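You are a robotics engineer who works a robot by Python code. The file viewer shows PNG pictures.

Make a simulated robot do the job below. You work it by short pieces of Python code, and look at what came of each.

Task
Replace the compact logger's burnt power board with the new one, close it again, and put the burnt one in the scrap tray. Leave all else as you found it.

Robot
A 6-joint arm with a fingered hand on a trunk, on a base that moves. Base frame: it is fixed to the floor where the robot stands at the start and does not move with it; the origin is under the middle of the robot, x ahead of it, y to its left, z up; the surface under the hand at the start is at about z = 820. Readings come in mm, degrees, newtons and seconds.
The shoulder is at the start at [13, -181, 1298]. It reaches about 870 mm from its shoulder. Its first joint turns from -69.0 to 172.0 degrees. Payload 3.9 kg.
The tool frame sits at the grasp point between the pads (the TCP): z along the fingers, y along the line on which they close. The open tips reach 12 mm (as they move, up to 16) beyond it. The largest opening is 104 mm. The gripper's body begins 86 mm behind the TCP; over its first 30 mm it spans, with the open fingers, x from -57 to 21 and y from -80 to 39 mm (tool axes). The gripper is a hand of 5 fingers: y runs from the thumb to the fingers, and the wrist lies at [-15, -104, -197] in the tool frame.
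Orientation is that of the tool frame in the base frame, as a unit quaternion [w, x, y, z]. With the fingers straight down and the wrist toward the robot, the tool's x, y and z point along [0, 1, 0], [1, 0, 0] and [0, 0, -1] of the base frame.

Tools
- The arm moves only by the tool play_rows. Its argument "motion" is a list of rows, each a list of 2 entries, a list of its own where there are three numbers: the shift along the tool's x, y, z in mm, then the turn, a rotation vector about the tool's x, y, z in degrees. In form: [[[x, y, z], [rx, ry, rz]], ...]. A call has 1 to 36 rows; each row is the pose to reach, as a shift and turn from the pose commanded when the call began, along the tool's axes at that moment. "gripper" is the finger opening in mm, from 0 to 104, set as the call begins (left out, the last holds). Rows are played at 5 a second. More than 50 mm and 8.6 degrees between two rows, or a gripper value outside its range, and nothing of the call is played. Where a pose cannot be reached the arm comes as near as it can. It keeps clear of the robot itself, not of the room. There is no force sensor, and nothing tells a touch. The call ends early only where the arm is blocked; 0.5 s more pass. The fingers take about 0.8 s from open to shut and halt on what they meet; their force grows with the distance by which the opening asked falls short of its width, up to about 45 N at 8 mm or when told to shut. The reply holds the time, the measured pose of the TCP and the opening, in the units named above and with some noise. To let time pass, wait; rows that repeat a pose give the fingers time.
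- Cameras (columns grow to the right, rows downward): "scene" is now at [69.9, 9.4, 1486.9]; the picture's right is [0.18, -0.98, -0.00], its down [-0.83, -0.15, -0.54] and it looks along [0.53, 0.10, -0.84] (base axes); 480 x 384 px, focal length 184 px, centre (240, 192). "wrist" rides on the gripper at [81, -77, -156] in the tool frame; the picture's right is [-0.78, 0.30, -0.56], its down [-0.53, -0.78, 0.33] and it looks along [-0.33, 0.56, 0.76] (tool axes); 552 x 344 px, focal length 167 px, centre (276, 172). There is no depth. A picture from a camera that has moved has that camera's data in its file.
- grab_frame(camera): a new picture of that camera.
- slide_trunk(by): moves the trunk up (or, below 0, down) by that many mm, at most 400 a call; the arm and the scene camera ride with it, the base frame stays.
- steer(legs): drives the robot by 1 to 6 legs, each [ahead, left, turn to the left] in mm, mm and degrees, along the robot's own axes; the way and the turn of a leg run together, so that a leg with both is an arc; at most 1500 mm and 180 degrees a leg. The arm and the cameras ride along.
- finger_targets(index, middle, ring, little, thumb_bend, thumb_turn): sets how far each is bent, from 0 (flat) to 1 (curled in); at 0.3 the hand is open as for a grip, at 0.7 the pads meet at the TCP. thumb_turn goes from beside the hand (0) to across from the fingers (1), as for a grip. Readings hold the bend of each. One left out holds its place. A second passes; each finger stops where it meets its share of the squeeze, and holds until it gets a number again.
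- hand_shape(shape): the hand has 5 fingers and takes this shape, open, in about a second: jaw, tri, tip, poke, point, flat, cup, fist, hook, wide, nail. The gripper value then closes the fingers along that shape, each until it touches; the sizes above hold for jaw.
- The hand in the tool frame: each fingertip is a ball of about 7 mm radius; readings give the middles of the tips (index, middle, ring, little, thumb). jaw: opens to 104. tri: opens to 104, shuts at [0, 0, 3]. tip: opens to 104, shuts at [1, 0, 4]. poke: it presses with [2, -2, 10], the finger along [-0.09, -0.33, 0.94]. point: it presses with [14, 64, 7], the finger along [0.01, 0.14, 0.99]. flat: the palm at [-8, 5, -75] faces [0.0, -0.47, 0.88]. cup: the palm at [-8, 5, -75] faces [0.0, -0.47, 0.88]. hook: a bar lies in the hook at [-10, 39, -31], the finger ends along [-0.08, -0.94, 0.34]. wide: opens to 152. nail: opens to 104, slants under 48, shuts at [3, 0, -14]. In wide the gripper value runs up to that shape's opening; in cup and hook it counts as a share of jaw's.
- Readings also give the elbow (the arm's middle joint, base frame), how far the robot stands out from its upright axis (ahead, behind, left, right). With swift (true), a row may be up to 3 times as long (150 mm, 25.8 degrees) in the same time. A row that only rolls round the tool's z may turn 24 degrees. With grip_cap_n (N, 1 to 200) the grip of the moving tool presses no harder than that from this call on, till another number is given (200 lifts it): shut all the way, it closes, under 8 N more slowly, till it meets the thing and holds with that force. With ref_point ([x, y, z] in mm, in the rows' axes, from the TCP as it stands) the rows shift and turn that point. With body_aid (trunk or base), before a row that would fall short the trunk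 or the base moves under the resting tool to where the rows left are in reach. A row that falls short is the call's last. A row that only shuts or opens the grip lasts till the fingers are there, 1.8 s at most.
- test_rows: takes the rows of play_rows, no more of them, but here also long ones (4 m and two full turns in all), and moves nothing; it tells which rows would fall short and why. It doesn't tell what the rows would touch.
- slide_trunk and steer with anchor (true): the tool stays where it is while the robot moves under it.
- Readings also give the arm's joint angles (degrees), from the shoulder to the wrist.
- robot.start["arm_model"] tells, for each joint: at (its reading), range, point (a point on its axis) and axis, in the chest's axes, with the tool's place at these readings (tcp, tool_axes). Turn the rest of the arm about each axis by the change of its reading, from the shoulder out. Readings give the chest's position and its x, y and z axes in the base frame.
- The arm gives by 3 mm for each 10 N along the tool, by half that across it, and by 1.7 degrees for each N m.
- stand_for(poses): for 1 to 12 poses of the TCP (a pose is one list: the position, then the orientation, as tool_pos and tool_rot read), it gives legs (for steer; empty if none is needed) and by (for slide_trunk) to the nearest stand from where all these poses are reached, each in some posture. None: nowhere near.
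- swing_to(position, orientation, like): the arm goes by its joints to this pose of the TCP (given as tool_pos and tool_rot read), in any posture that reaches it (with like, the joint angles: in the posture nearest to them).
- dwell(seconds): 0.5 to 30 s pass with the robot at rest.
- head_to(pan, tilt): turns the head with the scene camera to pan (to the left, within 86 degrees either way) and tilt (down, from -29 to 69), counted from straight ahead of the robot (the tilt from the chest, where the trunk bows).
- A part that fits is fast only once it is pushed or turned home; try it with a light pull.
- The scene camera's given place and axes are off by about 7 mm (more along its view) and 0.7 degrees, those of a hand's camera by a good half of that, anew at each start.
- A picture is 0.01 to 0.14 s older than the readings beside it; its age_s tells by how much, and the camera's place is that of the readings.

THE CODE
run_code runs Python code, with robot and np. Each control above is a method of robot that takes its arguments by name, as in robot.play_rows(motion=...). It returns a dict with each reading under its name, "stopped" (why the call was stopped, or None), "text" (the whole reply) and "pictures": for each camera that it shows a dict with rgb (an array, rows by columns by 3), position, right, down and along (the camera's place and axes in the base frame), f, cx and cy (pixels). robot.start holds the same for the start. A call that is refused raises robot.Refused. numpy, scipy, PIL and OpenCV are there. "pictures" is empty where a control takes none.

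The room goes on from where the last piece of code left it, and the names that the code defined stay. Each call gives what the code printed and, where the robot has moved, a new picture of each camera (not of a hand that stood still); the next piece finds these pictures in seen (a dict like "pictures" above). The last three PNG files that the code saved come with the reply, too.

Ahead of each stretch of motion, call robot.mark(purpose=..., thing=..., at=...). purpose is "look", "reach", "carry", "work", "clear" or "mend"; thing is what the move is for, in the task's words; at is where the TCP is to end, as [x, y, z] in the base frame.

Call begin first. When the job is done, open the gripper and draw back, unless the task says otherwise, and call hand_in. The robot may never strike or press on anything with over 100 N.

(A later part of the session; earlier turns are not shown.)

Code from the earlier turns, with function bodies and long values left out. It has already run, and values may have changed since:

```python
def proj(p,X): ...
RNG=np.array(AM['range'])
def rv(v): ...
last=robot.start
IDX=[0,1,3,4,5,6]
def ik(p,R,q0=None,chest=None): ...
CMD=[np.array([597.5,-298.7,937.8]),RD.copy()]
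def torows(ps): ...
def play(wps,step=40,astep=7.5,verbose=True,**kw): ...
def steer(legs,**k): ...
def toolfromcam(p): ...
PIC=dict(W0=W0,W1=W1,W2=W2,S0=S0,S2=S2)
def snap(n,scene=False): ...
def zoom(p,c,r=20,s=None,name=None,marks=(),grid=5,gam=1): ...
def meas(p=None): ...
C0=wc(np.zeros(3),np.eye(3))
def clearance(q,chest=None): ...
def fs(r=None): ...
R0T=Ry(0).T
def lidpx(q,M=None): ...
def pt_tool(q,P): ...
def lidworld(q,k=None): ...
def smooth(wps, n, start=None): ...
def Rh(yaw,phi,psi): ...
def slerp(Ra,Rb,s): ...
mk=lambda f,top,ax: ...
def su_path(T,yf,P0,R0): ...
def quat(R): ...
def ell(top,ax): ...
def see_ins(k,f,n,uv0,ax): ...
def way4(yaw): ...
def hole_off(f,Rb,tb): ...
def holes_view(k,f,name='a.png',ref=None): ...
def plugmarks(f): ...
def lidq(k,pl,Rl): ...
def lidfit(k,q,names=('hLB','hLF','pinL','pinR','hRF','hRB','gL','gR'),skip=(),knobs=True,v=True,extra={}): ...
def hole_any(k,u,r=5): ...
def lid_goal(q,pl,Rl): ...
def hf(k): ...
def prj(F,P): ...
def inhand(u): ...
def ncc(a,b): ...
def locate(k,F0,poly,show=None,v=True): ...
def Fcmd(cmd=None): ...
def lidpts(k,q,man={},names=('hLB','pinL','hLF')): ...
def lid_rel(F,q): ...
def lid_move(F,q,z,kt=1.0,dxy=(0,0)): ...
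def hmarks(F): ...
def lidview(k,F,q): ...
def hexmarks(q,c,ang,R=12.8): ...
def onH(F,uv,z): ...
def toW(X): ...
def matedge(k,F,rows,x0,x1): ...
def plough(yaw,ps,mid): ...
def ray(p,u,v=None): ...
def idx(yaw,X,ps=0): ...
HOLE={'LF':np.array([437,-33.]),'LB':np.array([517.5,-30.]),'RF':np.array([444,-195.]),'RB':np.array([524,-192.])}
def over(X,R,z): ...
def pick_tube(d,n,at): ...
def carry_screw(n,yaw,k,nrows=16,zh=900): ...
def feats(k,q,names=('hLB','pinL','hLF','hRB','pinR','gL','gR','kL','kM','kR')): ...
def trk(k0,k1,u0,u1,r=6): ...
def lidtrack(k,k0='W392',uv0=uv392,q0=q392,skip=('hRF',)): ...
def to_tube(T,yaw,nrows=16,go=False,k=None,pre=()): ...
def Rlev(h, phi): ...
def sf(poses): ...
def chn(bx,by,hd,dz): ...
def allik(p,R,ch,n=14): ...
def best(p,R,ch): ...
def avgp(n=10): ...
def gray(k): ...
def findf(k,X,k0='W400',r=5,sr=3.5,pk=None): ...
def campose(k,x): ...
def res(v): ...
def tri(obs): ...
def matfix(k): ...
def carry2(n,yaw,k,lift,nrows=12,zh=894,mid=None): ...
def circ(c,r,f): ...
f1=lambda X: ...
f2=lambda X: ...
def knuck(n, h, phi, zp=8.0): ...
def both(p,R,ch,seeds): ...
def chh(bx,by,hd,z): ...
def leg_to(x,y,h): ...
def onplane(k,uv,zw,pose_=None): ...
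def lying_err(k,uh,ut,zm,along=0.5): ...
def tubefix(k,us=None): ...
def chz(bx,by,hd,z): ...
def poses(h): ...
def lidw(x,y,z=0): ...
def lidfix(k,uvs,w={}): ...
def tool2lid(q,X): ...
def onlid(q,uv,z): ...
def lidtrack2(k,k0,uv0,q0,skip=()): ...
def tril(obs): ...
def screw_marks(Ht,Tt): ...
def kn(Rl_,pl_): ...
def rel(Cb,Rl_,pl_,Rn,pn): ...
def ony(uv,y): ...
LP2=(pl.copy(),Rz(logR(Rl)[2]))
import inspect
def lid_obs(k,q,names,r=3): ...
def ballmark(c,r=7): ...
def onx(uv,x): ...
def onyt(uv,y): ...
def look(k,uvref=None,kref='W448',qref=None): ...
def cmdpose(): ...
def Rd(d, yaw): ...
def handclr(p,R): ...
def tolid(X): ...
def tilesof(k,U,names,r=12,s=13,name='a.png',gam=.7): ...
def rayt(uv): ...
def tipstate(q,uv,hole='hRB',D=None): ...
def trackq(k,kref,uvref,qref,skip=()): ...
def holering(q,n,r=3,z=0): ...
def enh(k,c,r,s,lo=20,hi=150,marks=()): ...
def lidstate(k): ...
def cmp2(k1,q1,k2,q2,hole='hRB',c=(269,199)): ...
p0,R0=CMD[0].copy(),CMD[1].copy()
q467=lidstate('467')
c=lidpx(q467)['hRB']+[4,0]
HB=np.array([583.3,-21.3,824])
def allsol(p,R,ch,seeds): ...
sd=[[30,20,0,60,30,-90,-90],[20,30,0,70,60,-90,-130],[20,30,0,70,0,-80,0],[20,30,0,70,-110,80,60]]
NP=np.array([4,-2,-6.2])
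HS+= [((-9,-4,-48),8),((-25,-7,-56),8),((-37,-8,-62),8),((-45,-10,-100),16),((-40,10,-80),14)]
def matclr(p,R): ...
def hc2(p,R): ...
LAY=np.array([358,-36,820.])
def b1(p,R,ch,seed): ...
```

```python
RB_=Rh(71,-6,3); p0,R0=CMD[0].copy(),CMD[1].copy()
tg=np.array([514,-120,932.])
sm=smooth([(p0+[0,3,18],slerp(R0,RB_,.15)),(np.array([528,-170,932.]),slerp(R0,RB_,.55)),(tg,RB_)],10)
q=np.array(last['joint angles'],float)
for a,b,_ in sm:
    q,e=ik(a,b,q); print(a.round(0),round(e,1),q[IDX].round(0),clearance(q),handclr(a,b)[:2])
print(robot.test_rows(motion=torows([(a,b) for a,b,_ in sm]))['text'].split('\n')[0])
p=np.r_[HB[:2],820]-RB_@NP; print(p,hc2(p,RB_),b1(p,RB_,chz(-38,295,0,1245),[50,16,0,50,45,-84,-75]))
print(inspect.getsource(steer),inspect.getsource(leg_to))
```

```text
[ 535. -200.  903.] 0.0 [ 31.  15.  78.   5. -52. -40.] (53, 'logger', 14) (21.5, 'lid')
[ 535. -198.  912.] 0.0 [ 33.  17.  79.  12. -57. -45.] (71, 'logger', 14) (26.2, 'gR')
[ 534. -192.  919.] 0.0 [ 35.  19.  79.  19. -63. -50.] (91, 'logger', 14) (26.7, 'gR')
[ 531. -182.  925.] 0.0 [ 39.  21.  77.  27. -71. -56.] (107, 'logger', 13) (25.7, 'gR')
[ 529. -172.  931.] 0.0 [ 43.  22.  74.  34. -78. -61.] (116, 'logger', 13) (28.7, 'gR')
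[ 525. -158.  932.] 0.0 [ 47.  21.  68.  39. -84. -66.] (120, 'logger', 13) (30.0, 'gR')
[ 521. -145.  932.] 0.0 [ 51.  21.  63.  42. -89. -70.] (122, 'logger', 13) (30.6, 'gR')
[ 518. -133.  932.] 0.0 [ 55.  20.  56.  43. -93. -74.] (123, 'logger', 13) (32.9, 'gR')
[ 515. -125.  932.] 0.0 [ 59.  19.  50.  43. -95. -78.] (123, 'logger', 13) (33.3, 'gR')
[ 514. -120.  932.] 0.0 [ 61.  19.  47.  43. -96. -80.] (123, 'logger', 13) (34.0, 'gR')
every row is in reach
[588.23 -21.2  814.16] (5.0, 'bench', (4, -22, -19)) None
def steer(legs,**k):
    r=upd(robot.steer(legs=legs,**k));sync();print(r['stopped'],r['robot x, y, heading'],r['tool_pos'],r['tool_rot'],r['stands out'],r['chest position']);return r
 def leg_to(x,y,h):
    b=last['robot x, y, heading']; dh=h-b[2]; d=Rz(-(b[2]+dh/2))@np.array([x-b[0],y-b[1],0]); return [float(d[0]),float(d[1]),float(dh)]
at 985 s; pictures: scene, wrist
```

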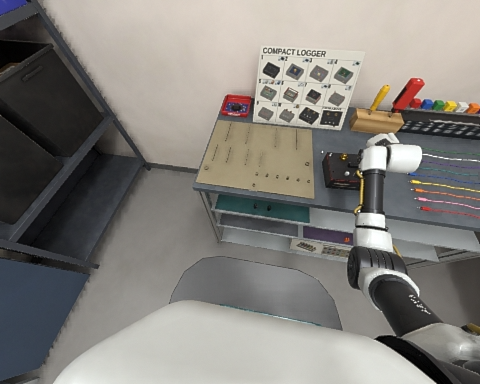

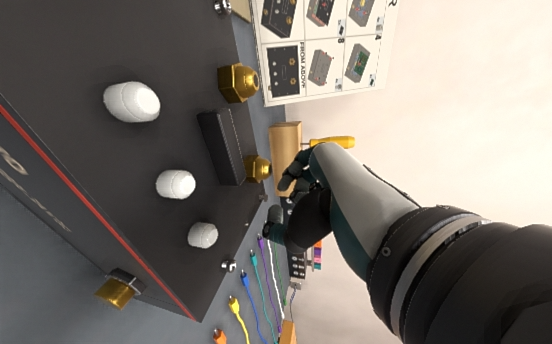

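```python
for st in ((-38,295,1245),(-22,290,1245),(-15,290,1245),(-38,290,1204)):
    ch=chz(st[0],st[1],0,st[2]); print('stand',st)
    for yaw,ph,ps in ((71,-6,3),(68,-8,3),(68,-10,4),(68,-7,0),(72,-10,0),(66,-10,3)):
        R=Rh(yaw,ph,ps); p=np.r_[HB[:2],820]-R@NP; keep=list(HS); HS[:]=keep[8:]; hc=handclr(p,R); HS[:]=keep
        print('  pick',yaw,ph,ps,b1(p,R,ch,[50,16,0,50,45,-84,-75]),hc)
    R=Rh(-70,28,0); p=LAY-R@NP; print('  repick',b1(p,R,ch,[-10,10,0,118,-24,-73,91]))
```

```text
stand (-38, 295, 1245)
  pick 71 -6 3 None (8.5, 'bench', (4, -33, -23))
  pick 68 -8 3 (29, [58, 16, 31, 43, -77, -89], 19) (8.3, 'lid', (2, -45, -60))
  pick 68 -10 4 (37, [54, 16, 39, 42, -78, -87], 17) (7.0, 'lid', (2, -45, -60))
  pick 68 -7 0 None (6.9, 'bench', (4, -33, -23))
  pick 72 -10 0 (26, [59, 17, 28, 47, -77, -96], 16) (6.3, 'lid', (0, -45, -85))
  pick 66 -10 3 (37, [52, 16, 41, 43, -78, -85], 17) (5.5, 'lid', (2, -45, -60))
  repick (27, [-14, 10, 117, -22, -67, 88], 45)
stand (-22, 290, 1245)
  pick 71 -6 3 (32, [54, 16, 38, 44, -83, -88], 22) (8.5, 'bench', (4, -33, -23))
  pick 68 -8 3 (33, [49, 17, 47, 44, -82, -83], 19) (8.3, 'lid', (2, -45, -60))
  pick 68 -10 4 (33, [47, 17, 51, 43, -82, -82], 17) (7.0, 'lid', (2, -45, -60))
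  pick 68 -7 0 (33, [50, 18, 44, 48, -82, -85], 18) (6.9, 'bench', (4, -33, -23))
  pick 72 -10 0 (33, [49, 18, 46, 49, -82, -89], 16) (6.3, 'lid', (0, -45, -85))
  pick 66 -10 3 (34, [46, 17, 53, 44, -81, -80], 17) (5.5, 'lid', (2, -45, -60))
  repick (25, [-17, 9, 119, -23, -67, 88], 45)
stand (-15, 290, 1245)
  pick 71 -6 3 (30, [51, 17, 43, 44, -85, -86], 22) (8.5, 'bench', (4, -33, -23))
  pick 68 -8 3 (32, [47, 17, 51, 44, -83, -82], 19) (8.3, 'lid', (2, -45, -60))
  pick 68 -10 4 (32, [45, 17, 55, 43, -83, -81], 17) (7.0, 'lid', (2, -45, -60))
  pick 68 -7 0 (32, [48, 18, 49, 48, -83, -83], 18) (6.9, 'bench', (4, -33, -23))
  pick 72 -10 0 (32, [47, 19, 51, 49, -83, -87], 16) (6.3, 'lid', (0, -45, -85))
  pick 66 -10 3 (33, [44, 17, 56, 44, -82, -79], 17) (5.5, 'lid', (2, -45, -60))
  repick (24, [-18, 9, 120, -23, -66, 88], 45)
stand (-38, 290, 1204)
  pick 71 -6 3 (27, [57, 17, 43, 43, -88, -84], 22) (8.5, 'bench', (4, -33, -23))
  pick 68 -8 3 (28, [52, 17, 51, 43, -87, -79], 19) (8.3, 'lid', (2, -45, -60))
  pick 68 -10 4 (28, [50, 17, 55, 42, -87, -79], 17) (7.0, 'lid', (2, -45, -60))
  pick 68 -7 0 (28, [53, 18, 49, 47, -87, -80], 18) (6.9, 'bench', (4, -33, -23))
  pick 72 -10 0 (28, [52, 19, 51, 48, -87, -85], 16) (6.3, 'lid', (0, -45, -85))
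  pick 66 -10 3 (29, [49, 17, 57, 43, -86, -77], 17) (5.5, 'lid', (2, -45, -60))
  repick (19, [-12, 10, 125, -20, -75, 85], 45)
at 985 s; pictures: none, as the robot has not moved
```

```python
RB_=Rh(68,-8,3); p0,R0=CMD[0].copy(),CMD[1].copy()
tg=np.array([503,-112,930.])
sm=smooth([(p0+[0,3,18],slerp(R0,RB_,.15)),(np.array([524,-168,932.]),slerp(R0,RB_,.55)),(tg,RB_)],9)
t=robot.test_rows(motion=torows([(a,b) for a,b,_ in sm]))['text']; print(t.split('\n')[0])
robot.mark(purpose="reach", thing="screw", at=[588,-21,825])
if t.startswith('every'):
    play(sm,astep=8.4,gripper=15)
    steer([leg_to(-24,290,0)])
    snap('468',True); fs()
    P=PIC['W468']; c=proj(P,HB); print(c)
    zoom('W468',np.ravel(c),(25,20),name='a.png',gam=.7)
```

```text
every row is in reach
t 987.4 stop None pos [ 503.6 -112.2  931.4] err [ 0.6 -0.2  1.4] rerr [-0.2 -0.  -0.2] w 15.4 q [52.5, 19.0, 0.0, 62.4, 44.6, -97.2, -71.7]
None [-25.8, 294.5, -0.4] [590.9, -30.1, 933.0] [0.063, 0.19, 0.979, -0.04] [672.0, 320.0, 285.0, 451.0] [-44.0, 286.9, 1246.5]
t 989.4 p [590.9, -30.1, 933.0] w 15.4 bend [0.73, 0.93, 0.95, 0.96, 0.5, 1.0] I [  2.6  13.9 -14.1] M [ -7.6  -4.3 -47.2] T [  2.2 -16.6 -15.3]
[229.33 201.93]
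a.png origin 204 182 scale 25
at 989 s; pictures: scene, wrist, a.png
```

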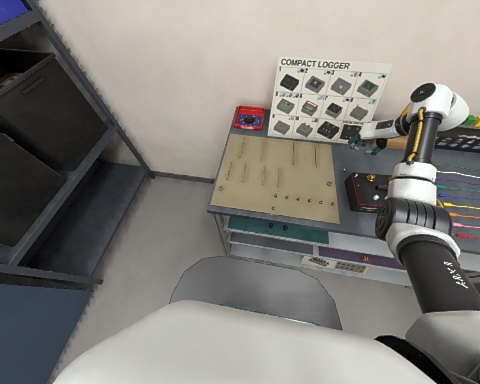

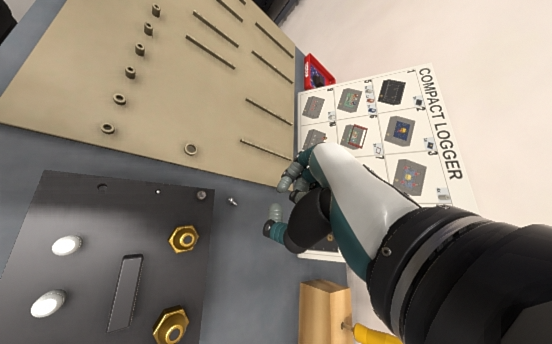

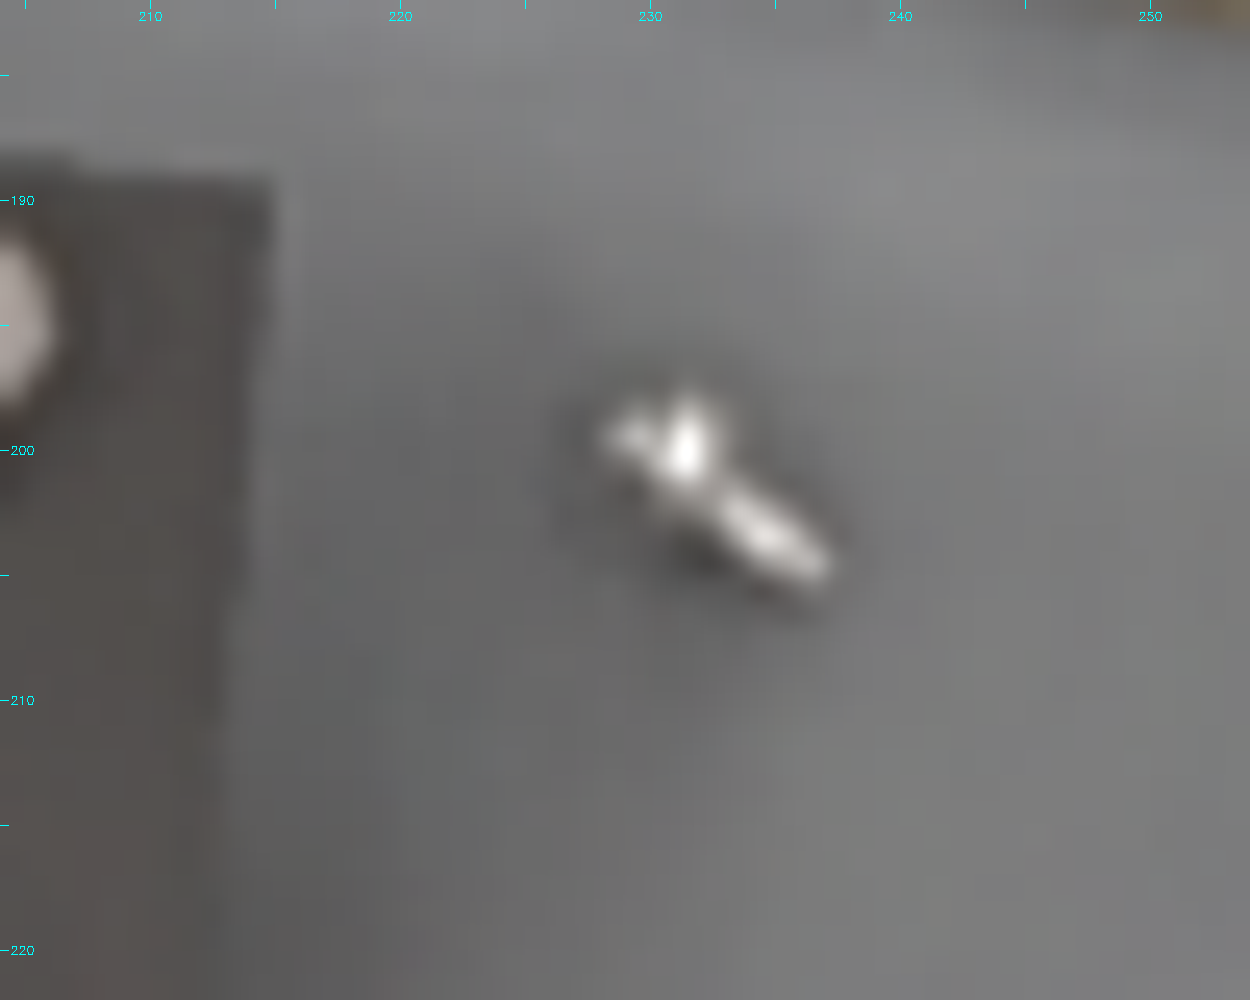

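```python
q468=lidq('W468',*LP2); U8=lidpx(q468)
tilesof('W468',U8,['hLF','pinLt','sLB','cLB','cLF','gL','gR','kL','kM'],r=12)
```

```text
at 989 s; pictures: a.png
```

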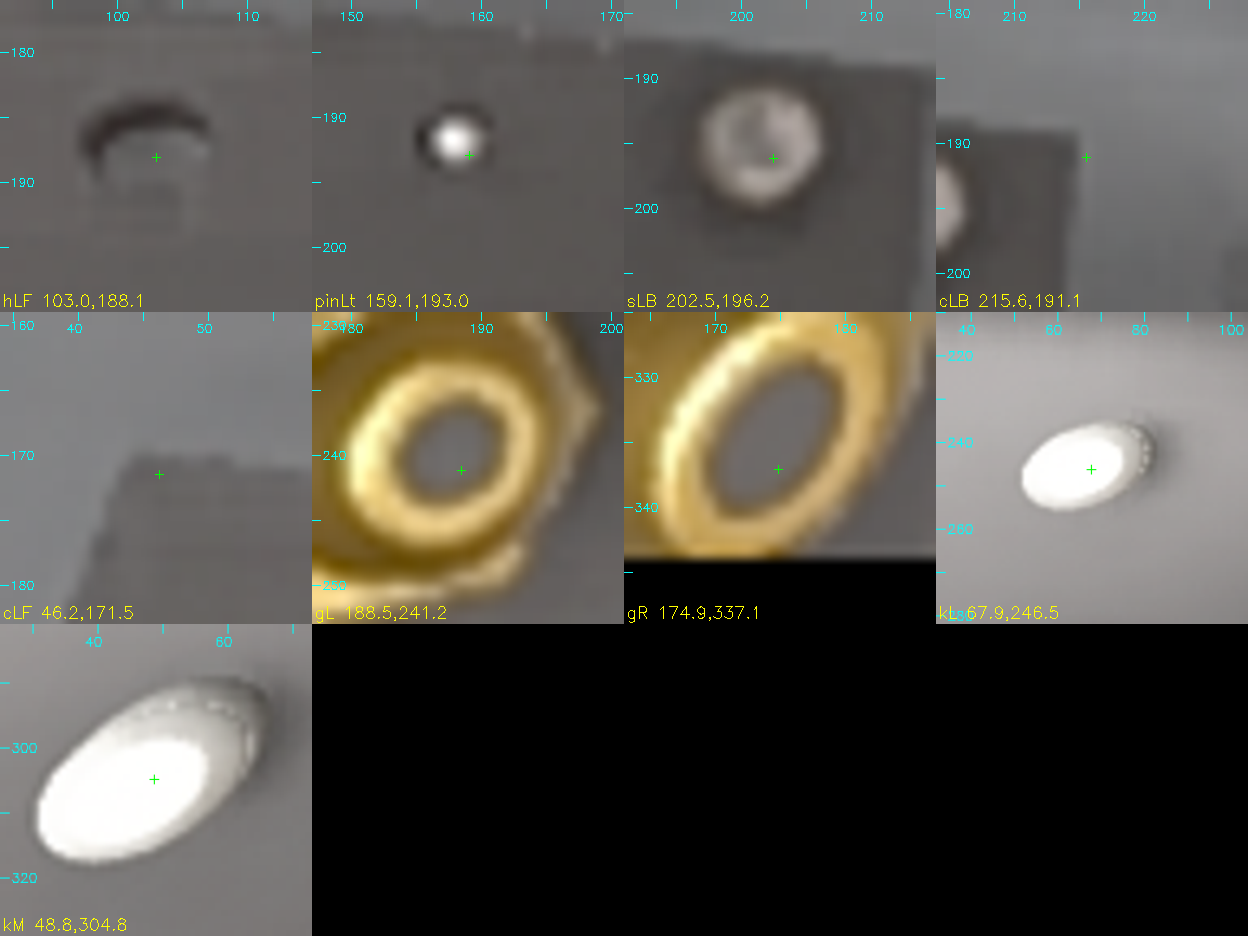

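```python
uv468={'hLF':(102.2,187.3),'pinLt':(157.8,191.8),'sLB':(201.5,195.2),'cLB':(215,189.1),'cLF':(44,169.8),'gL':(187.6,239.8),'gR':(174.3,335),'kL':(67.3,245.7),'kM':(48.3,303.5)}
q468=lidfix('W468',uv468); lidworld(q468,'W468')
H4=onlid(q468,(230.8,200.0),-57.7); T4=onlid(q468,(237.2,205.0),-59.7); print(H4,T4,np.linalg.norm(T4-H4),np.degrees(np.arctan2(*(T4-H4)[1::-1])))
Hs=onlid(q468,(230.8,200.0),-56.2); pm,Rm=meas(PIC['W468']); Hw=pm+Rm@pt_tool(q468,Hs); print(Hw,pm,CMD[0])
zoom('W468',(233,202),(10,8),name='a.png',gam=.7,marks=screw_marks(pt_tool(q468,H4),pt_tool(q468,T4)))
```

```text
W468 {'hLF': 0.7, 'pinLt': 0.2, 'sLB': 0.3, 'cLB': 0.8, 'cLF': 0.5, 'gL': 0.1, 'gR': 0.1, 'kL': 0.8, 'kM': 0.3} rot [ 0.2 -0.3  0.3]
  lid world [ 475.2 -112.7  880.8] [0.3 0.1 3.2] corner z {'cLF': 881.4, 'cRF': 880.4, 'cLB': 881.2, 'cRB': 880.2}
[113.64  85.52 -57.7 ] [126.91  78.23 -59.7 ] 15.27247845335118 -28.788198340125906
[583.81 -20.51 825.54] [590.13 -30.39 932.41] [590.13 -30.39 932.41]
a.png origin 223 194 scale 62
at 989 s; pictures: a.png
```

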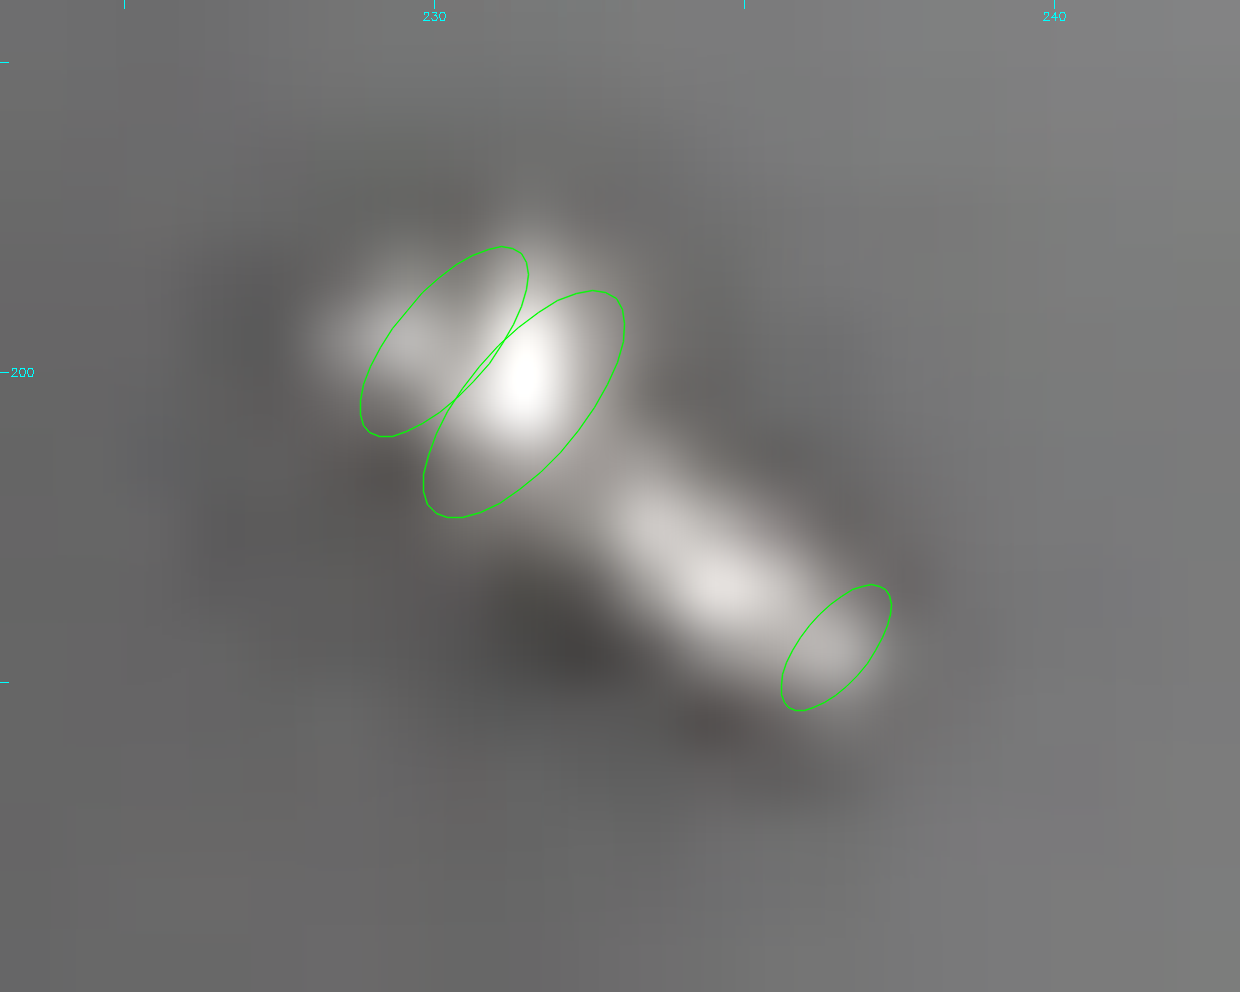

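```python
want=np.array([3.7,-1.6,-9.3]); tg=Hw-RB_@want; print(tg); tg[2]=814+6.5
p0,R0=CMD[0].copy(),CMD[1].copy()
sm=smooth([(np.r_[tg[:2]+[3,2],885],RB_),(tg,RB_)],8)
print([hc2(a,b)[:2] for a,b,_ in sm])
t=robot.test_rows(motion=torows([(a,b) for a,b,_ in sm]+[(tg-[0,0,8],RB_)]))['text']; print(t.split('\n')[0])
robot.mark(purpose="reach", thing="screw", at=tg.round(1).tolist())
if t.startswith('every'):
    play(sm); fs(); snap('469')
    q469=lidq('W469',*lidworld(q468,'W468')); U9=lidpx(q469)
    tilesof('W469',U9,['sLB','cLB','gL','pinLt'],r=12,name='b.png')
    ft=np.array(last['fingertips'])
    zoom('W469',(276,202),(20,18),name='a.png',gam=.6,marks=screw_marks(pt_tool(q469,H4),pt_tool(q469,T4))+[ballmark(ft[0]),ballmark(ft[4])])
```

```text
[588.83 -21.31 816.77]
[(58.7, 'gL'), (52.5, 'gL'), (41.2, 'lid'), (30.6, 'lid'), (24.7, 'lid'), (16.3, 'lid'), (9.8, 'lid'), (8.8, 'lid')]
every row is in reach
t 991.4 stop None pos [589.2 -21.1 820. ] err [ 0.4  0.2 -0.5] rerr [-0.1  0.1 -0.2] w 15.4 q [50.2, 16.2, 0.0, 46.5, 42.8, -82.5, -82.5]
t 991.4 p [589.2, -21.1, 820.0] w 15.4 bend [0.73, 0.93, 0.95, 0.96, 0.5, 1.0] I [  2.6  13.9 -14.1] M [ -7.6  -4.3 -47.2] T [  2.2 -16.6 -15.3]
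  lid world [ 475.2 -112.7  880.8] [0.3 0.1 3.2] corner z {'cLF': 881.4, 'cRF': 880.4, 'cLB': 881.2, 'cRB': 880.2}
a.png origin 256 184 scale 27
at 991 s; pictures: scene, wrist, b.png, a.png
```

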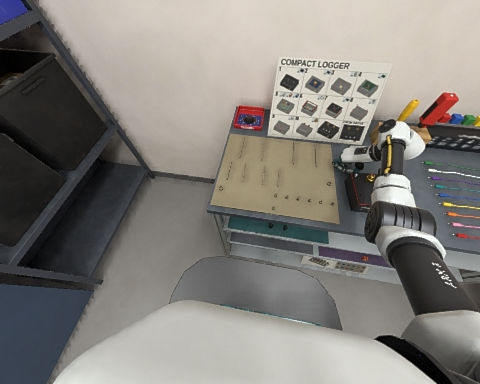

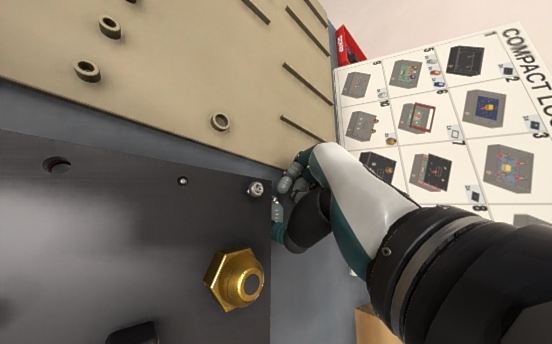

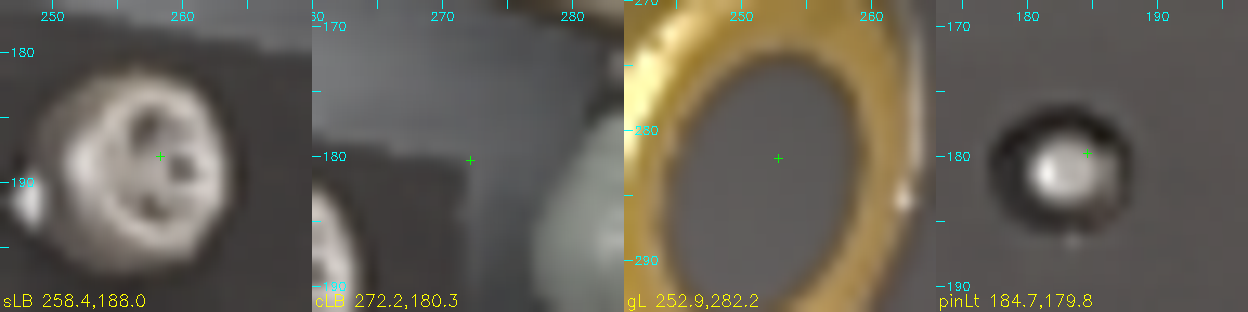

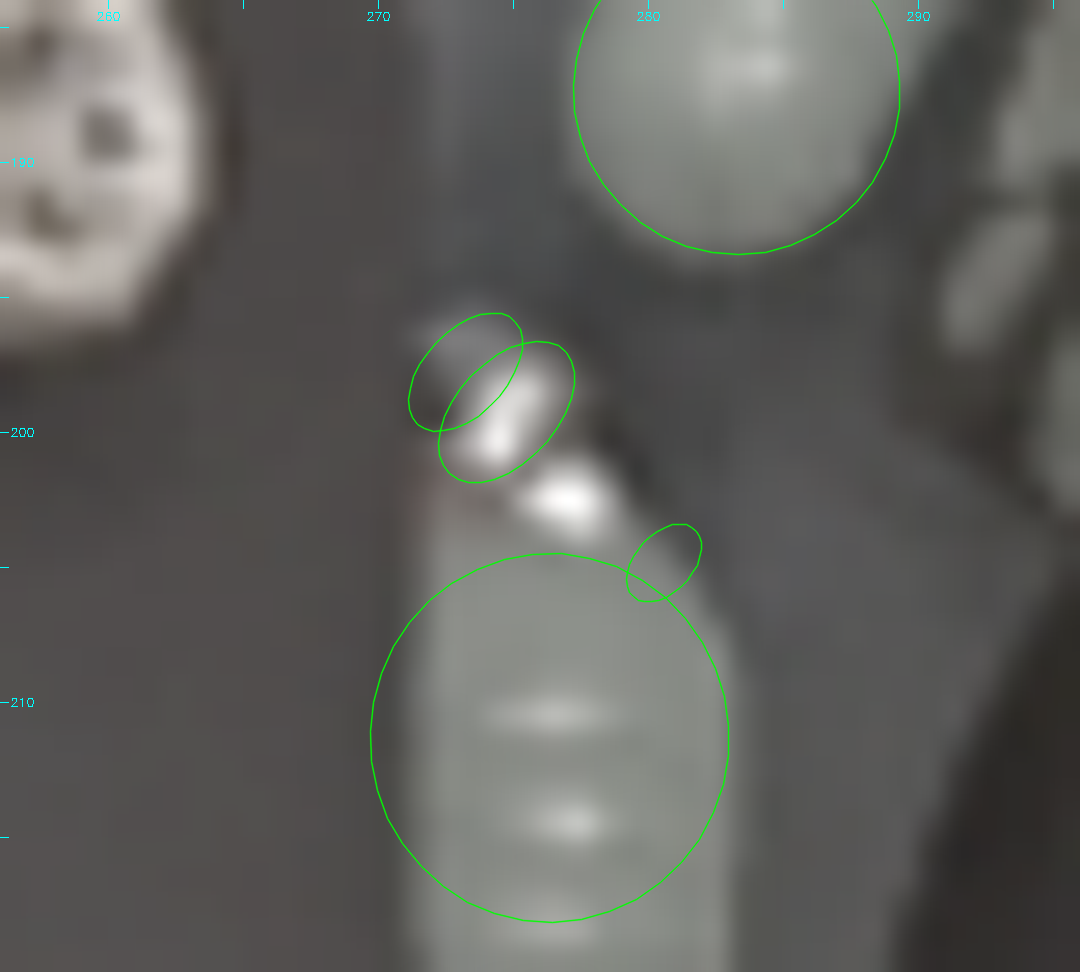

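```python
uv469={'pinLt':(182.9,181.2),'cLB':(271.8,180.3),'gL':(251.7,284.3),'sLB':(256.6,189.0),'hLF':(56.5,165.5)}
q469=lidfix('W469',uv469,w={'hLF':.4}); lidworld(q469,'W469'); U9=lidpx(q469)
tilesof('W469',U9,['sLB','cLB','gL','hLF'],r=20,s=8,name='b.png')
Hs=onlid(q469,(274.0,198.5),-56.2); Ht=pt_tool(q469,Hs); print(Hs,Ht)
for i in (0,4): print(tool2lid(q469,ft[i])+[0,0,61.7])
pm,Rm=meas(PIC['W469']); 
d=rayt((274.0,198.5)); o=pm+Rm@C0['position']; dw=Rm@d; Hw2=o+dw*(824.6-o[2])/dw[2]; print('by arm',Hw2,Rm.T@(Hw2-pm))
```

```text
W469 {'pinLt': 0.1, 'cLB': 0.8, 'gL': 0.1, 'sLB': 0.9, 'hLF': 0.5} rot [-0.3 -0.2  0.3]
  lid world [ 474.7 -113.4  880.9] [ 0.  -0.3  3.3] corner z {'cLF': 880.6, 'cRF': 880.6, 'cLB': 881.3, 'cRB': 881.3}
[112.33  86.18 -56.2 ] [ 5.22 -0.61 -6.27]
[120.14  99.    12.79]
[107.31  71.46  15.74]
by arm [583.56 -19.87 824.6 ] [ 4.78 -0.15 -5.38]
at 991 s; pictures: b.png
```

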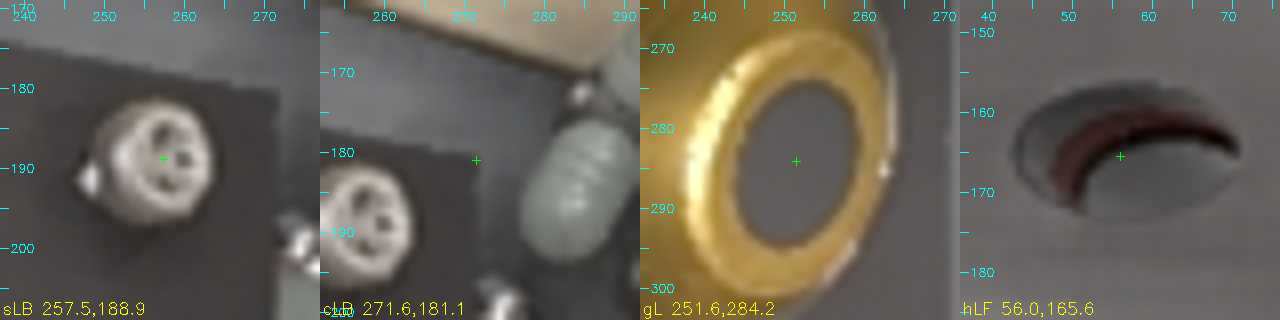

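```python
p0,R0=CMD[0].copy(),CMD[1].copy(); R1=Rh(67,-8,1)
Hn=p0+R0@np.array([5.0,-0.4,-5.9]); want=np.array([3.4,-1.6,-9.3]); tg=Hn-R1@want; print(tg-p0); tg[2]=p0[2]-4.2
robot.mark(purpose="reach", thing="screw", at=tg.round(1).tolist())
play([(p0+(tg-p0)*np.array([s,s,sz]),slerp(R0,R1,s),60) for s,sz in ((.7,.4),(1,.85),(1,1))]); fs(); snap('470')
def track469(k):
    pt,Rt=toolfromcam(PIC['W469']); plw=pt+Rt@q469[:3]; Rlw=Rt@R0T@rv(q469[3:]); U=lidpx(lidq(k,plw,Rlw)); U0=lidpx(q469); o={}
    for n,r in (('pinLt',8),('gL',16),('sLB',9),('hLF',18)):
        c,uu=trk('W469',k,uv469[n],U[n]+np.array(uv469[n])-U0[n],r=r)
        if c>0.8: o[n]=uu-(np.array(uv469[n])-U0[n])
    q=lidfix(k,o,w={'hLF':.5}); lidworld(q,k); ft=np.array(last['fingertips'])
    print('  balls',[(tool2lid(q,ft[i])+[0,0,61.7]).round(1) for i in (0,4)],'head in tool',pt_tool(q,Hs).round(1)); return q,ft
q470,ft=track469('W470')
zoom('W470',(276,200),(20,18),name='a.png',gam=.6,marks=screw_marks(pt_tool(q470,Hs),pt_tool(q470,Hs+T4-H4))+[ballmark(ft[0]),ballmark(ft[4])])
```

```text
[-0.54  1.55 -3.6 ]
t 992.4 stop None pos [589.9 -19.6 815.3] err [ 1.6  0.2 -1. ] rerr [0.1 0.1 0. ] w 15.4 q [49.3, 16.9, 0.0, 46.8, 45.5, -81.5, -82.5]
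t 992.4 p [589.9, -19.6, 815.3] w 15.4 bend [0.73, 0.93, 0.95, 0.96, 0.5, 1.0] I [  2.6  13.9 -14.1] M [ -7.6  -4.3 -47.2] T [  2.2 -16.6 -15.3]
W470 {'pinLt': 0.1, 'gL': 0.1, 'sLB': 0.2} rot [-0.2 -0.2  0.2]
  lid world [ 475.6 -112.7  879.9] [ 0.1 -0.2  3.1] corner z {'cLF': 879.8, 'cRF': 879.6, 'cLB': 880.3, 'cRB': 880.1}
  balls [array([119.4, 100.9,   9.4]), array([106.3,  73.4,  11.2])] head in tool [ 3.1 -2.3 -9.9]
a.png origin 256 182 scale 27
at 992 s; pictures: scene, wrist, a.png
```

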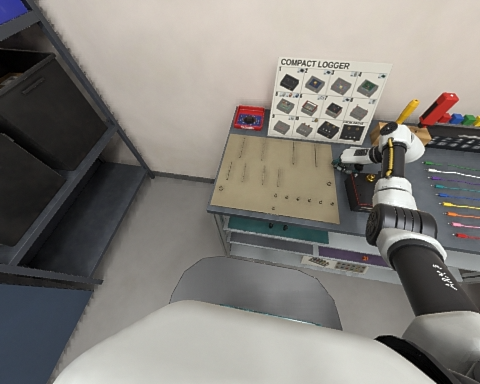

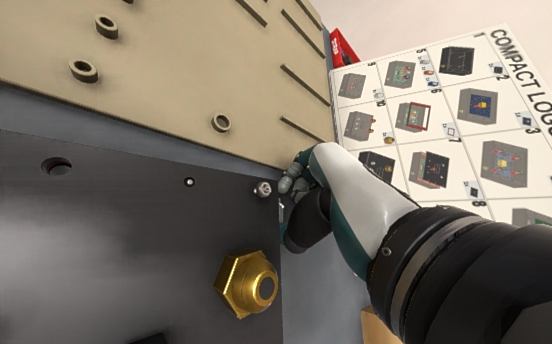

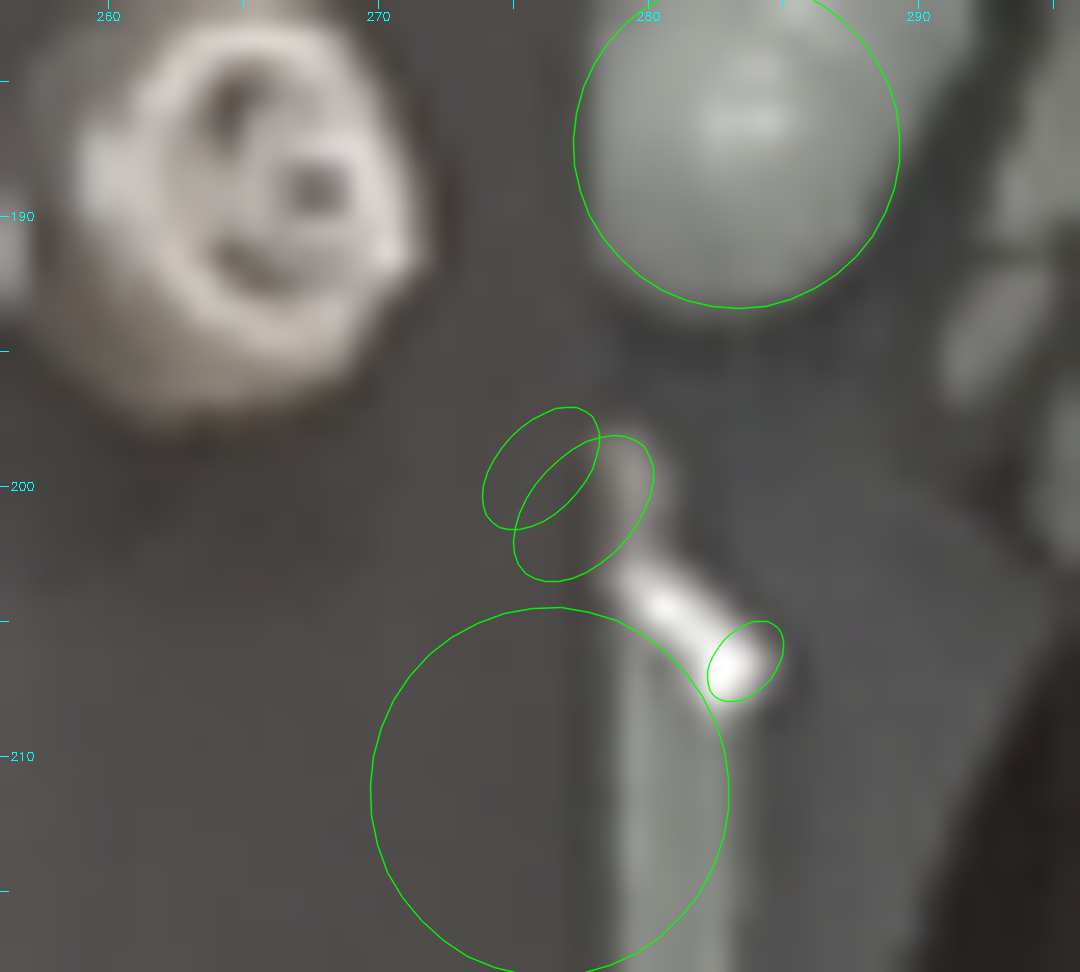

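```python
p0,R0=CMD[0].copy(),CMD[1].copy()
robot.mark(purpose="reach", thing="screw", at=p0.round(1).tolist())
play([(p0,R0,60)]*3,gripper=6,grip_cap_n=3); fs(); snap('471'); q471,ft=track469('W471'); print(np.linalg.norm(ft[0]-ft[4]))
zoom('W471',(276,200),(20,18),name='a.png',gam=.6,marks=screw_marks(pt_tool(q471,Hs),pt_tool(q471,Hs+T4-H4))+[ballmark(ft[0]),ballmark(ft[4])])
```

```text
t 994.6 stop None pos [589.9 -19.7 815.3] err [ 1.6  0.1 -1. ] rerr [0.1 0.1 0.2] w 7.4 q [49.3, 16.9, 0.0, 46.9, 45.5, -81.5, -82.5]
t 994.6 p [589.9, -19.7, 815.3] w 7.4 bend [0.75, 0.94, 0.96, 0.97, 0.5, 1.0] I [  4.5  10.2 -13.8] M [ -8.7  -4.5 -48.8] T [  3.  -11.1 -15.7]
W471 {'pinLt': 0.1, 'gL': 0.1, 'sLB': 0.2} rot [-0.2 -0.2  0.2]
  lid world [ 475.6 -112.7  879.9] [ 0.1 -0.2  3.1] corner z {'cLF': 879.8, 'cRF': 879.6, 'cLB': 880.3, 'cRB': 880.1}
  balls [array([116. ,  98.3,   9. ]), array([107.8,  78.7,  11.5])] head in tool [ 3.  -2.3 -9.8]
21.43711734352359
a.png origin 256 182 scale 27
at 995 s; pictures: scene, wrist, a.png
```

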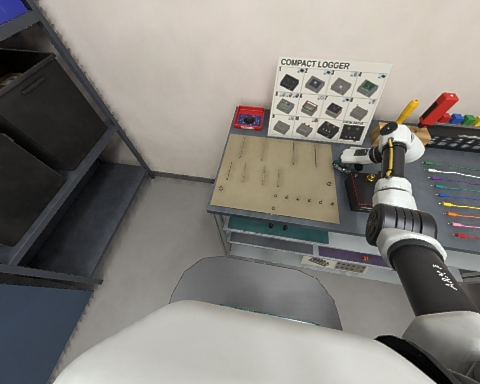

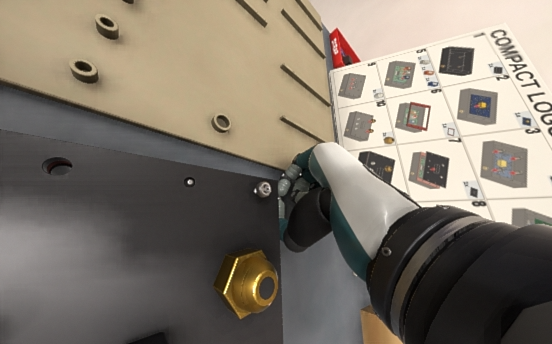

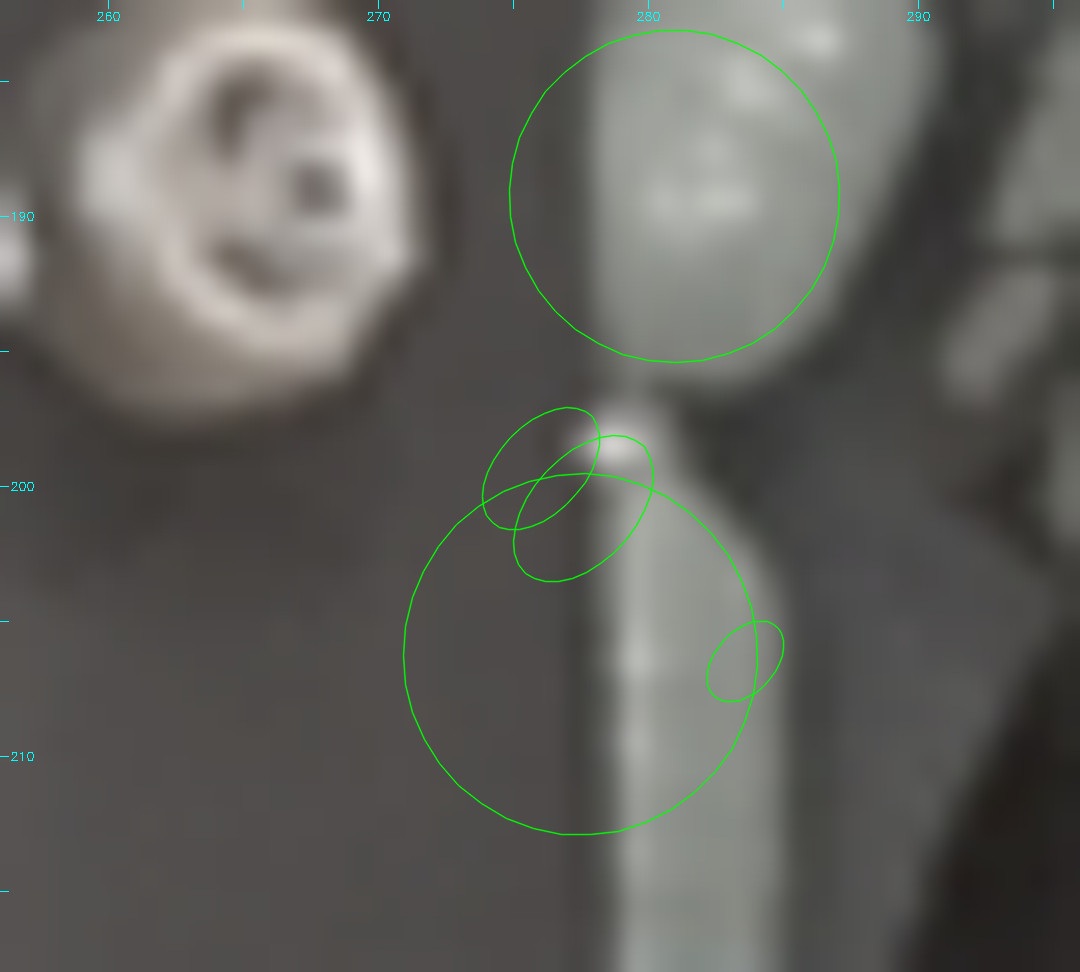

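```python
p0,R0=CMD[0].copy(),CMD[1].copy()
robot.mark(purpose="carry", thing="screw", at=(p0+[0,0,9]).round(1).tolist())
play([(p0+[0.1*z,0,z],R0,60) for z in (1.5,4,7,9)]); fs(); snap('472'); q472,ft=track469('W472'); print(np.linalg.norm(ft[0]-ft[4]))
zoom('W472',(276,200),(20,18),name='a.png',gam=.6,marks=screw_marks(pt_tool(q472,Hs),pt_tool(q472,Hs+T4-H4))+[ballmark(ft[0]),ballmark(ft[4])])
zoom('W472',(276,200),(14,11),name='b.png',gam=.6)
```

```text
t 996.0 stop None pos [589.1 -19.5 824.4] err [-0.1  0.3 -0.9] rerr [-0.1  0.1  0. ] w 6.2 q [49.1, 17.0, 0.0, 48.6, 45.4, -82.7, -81.4]
t 996.0 p [589.1, -19.5, 824.4] w 6.2 bend [0.74, 0.93, 0.95, 0.96, 0.5, 1.0] I [  4.5  11.2 -13.1] M [ -8.4  -3.8 -47.8] T [  3.6 -10.6 -14.4]
W472 {'sLB': 0.0} rot [ 0. -0. -0.]
  lid world [ 476.  -112.2  881.8] [ 0.  -0.   2.9] corner z {'cLF': 881.8, 'cRF': 881.8, 'cLB': 881.8, 'cRB': 881.8}
  balls [array([117.7,  99.5,  16. ]), array([108.9,  79.6,  17.8])] head in tool [ 5.  -3.  -2.3]
21.8572642386919
a.png origin 256 182 scale 27
b.png origin 262 189 scale 45
at 996 s; pictures: scene, wrist, a.png, b.png
```

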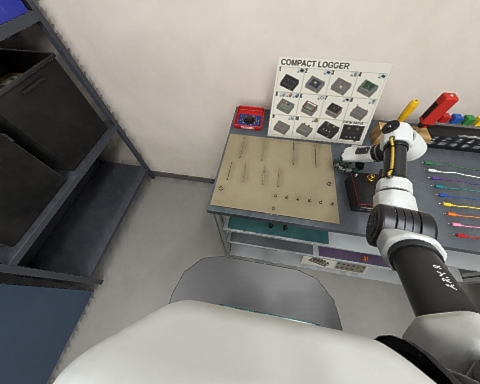

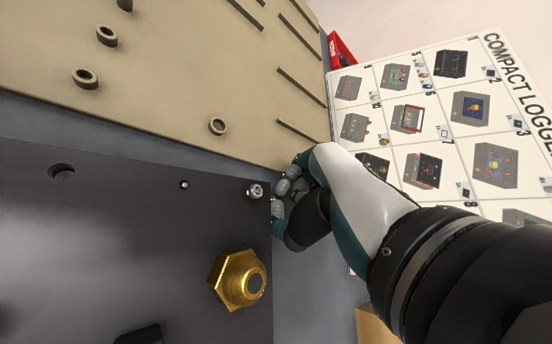

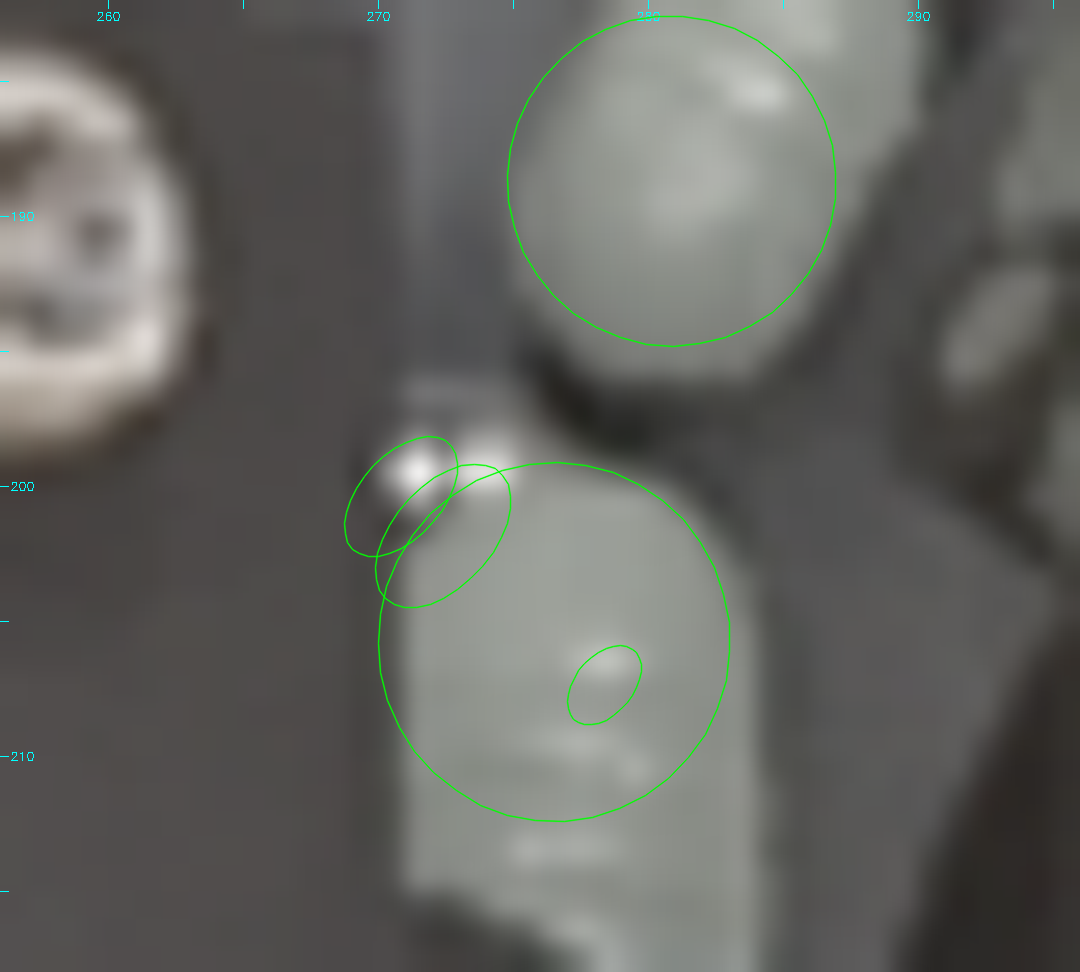

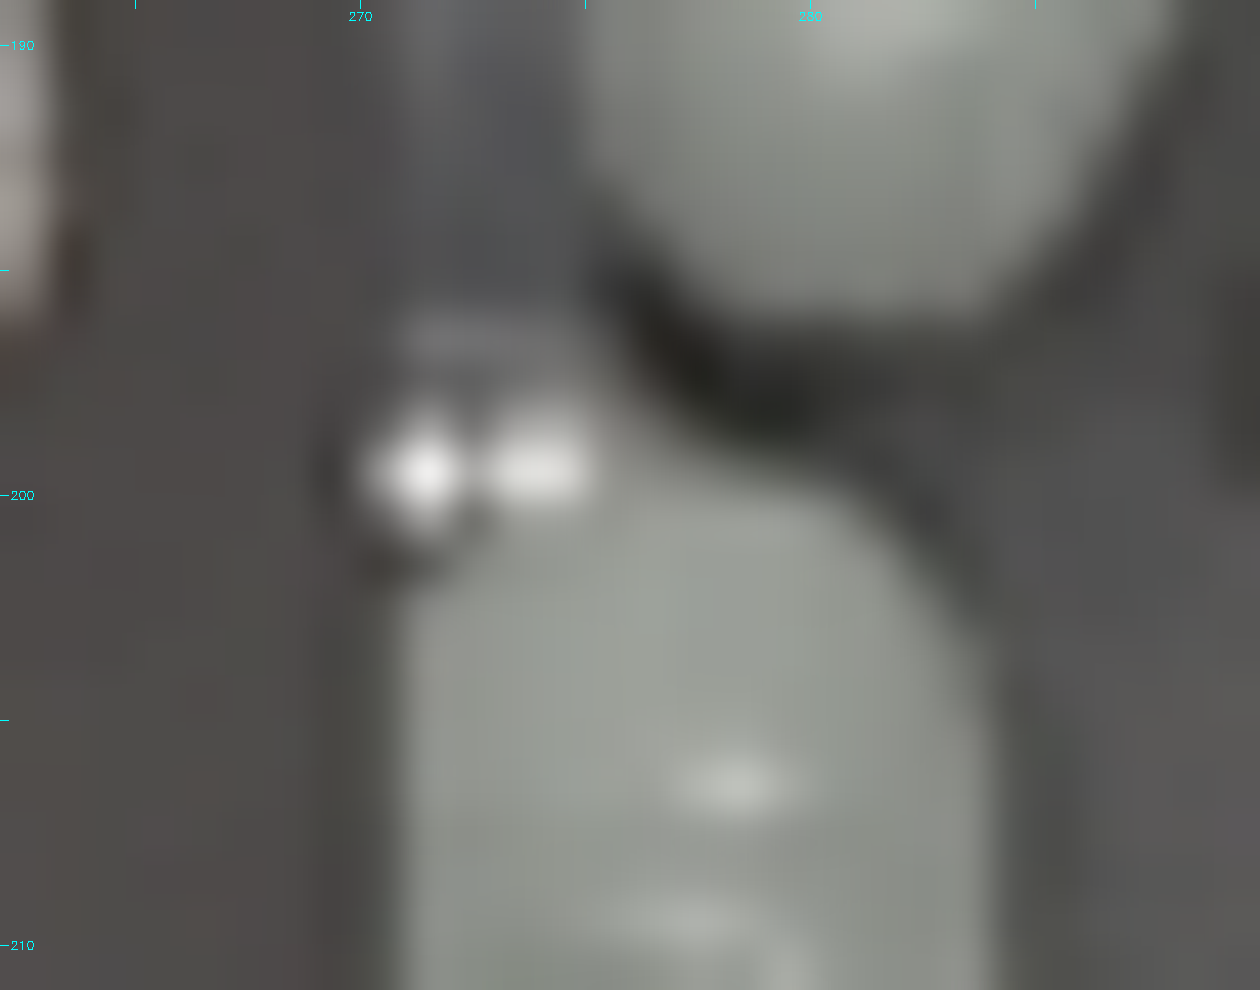

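```python
p0,R0=CMD[0].copy(),CMD[1].copy(); R1=Rh(67,-8,0)
tg=p0-[0.9,0,9]; tg=tg+R0@want-R1@want+[0.1,0.3,-0.3]
print(hc2(tg,R1))
robot.mark(purpose="mend", thing="screw", at=tg.round(1).tolist())
play([(p0+(tg-p0)*s,slerp(R0,R1,s),60) for s in (.15,.5,.85,1)],gripper=12,grip_cap_n=10); fs(); snap('473'); q473,ft=track469('W473')
zoom('W473',(276,200),(20,18),name='a.png',gam=.6,marks=screw_marks(pt_tool(q473,Hs),pt_tool(q473,Hs+T4-H4))+[ballmark(ft[0]),ballmark(ft[4])])
```

```text
(5.5, 'bench', (4, -22, -19))
t 997.1 stop None pos [588.4 -20.7 813.5] err [-0.  -1.4 -2.5] rerr [-0.1  0.2  0.1] w 11.9 q [49.2, 17.2, 0.0, 46.6, 46.5, -81.2, -82.9]
t 997.1 p [588.4, -20.7, 813.5] w 11.9 bend [0.74, 0.93, 0.95, 0.96, 0.5, 1.0] I [  3.9  12.7 -14.5] M [ -8.4  -3.8 -47.8] T [  2.9 -14.  -15.4]
W473 {'gL': 0.1, 'sLB': 0.1} rot [-0.  -0.2 -0.3]
  lid world [ 476.  -113.4  880.6] [ 0.2 -0.1  2.6] corner z {'cLF': 880.8, 'cRF': 880.1, 'cLB': 881.2, 'cRB': 880.5}
  balls [array([117.4, 100.1,   8.1]), array([106.7,  75.6,   9.4])] head in tool [  2.9  -2.  -11.6]
a.png origin 256 182 scale 27
at 997 s; pictures: scene, wrist, a.png
```

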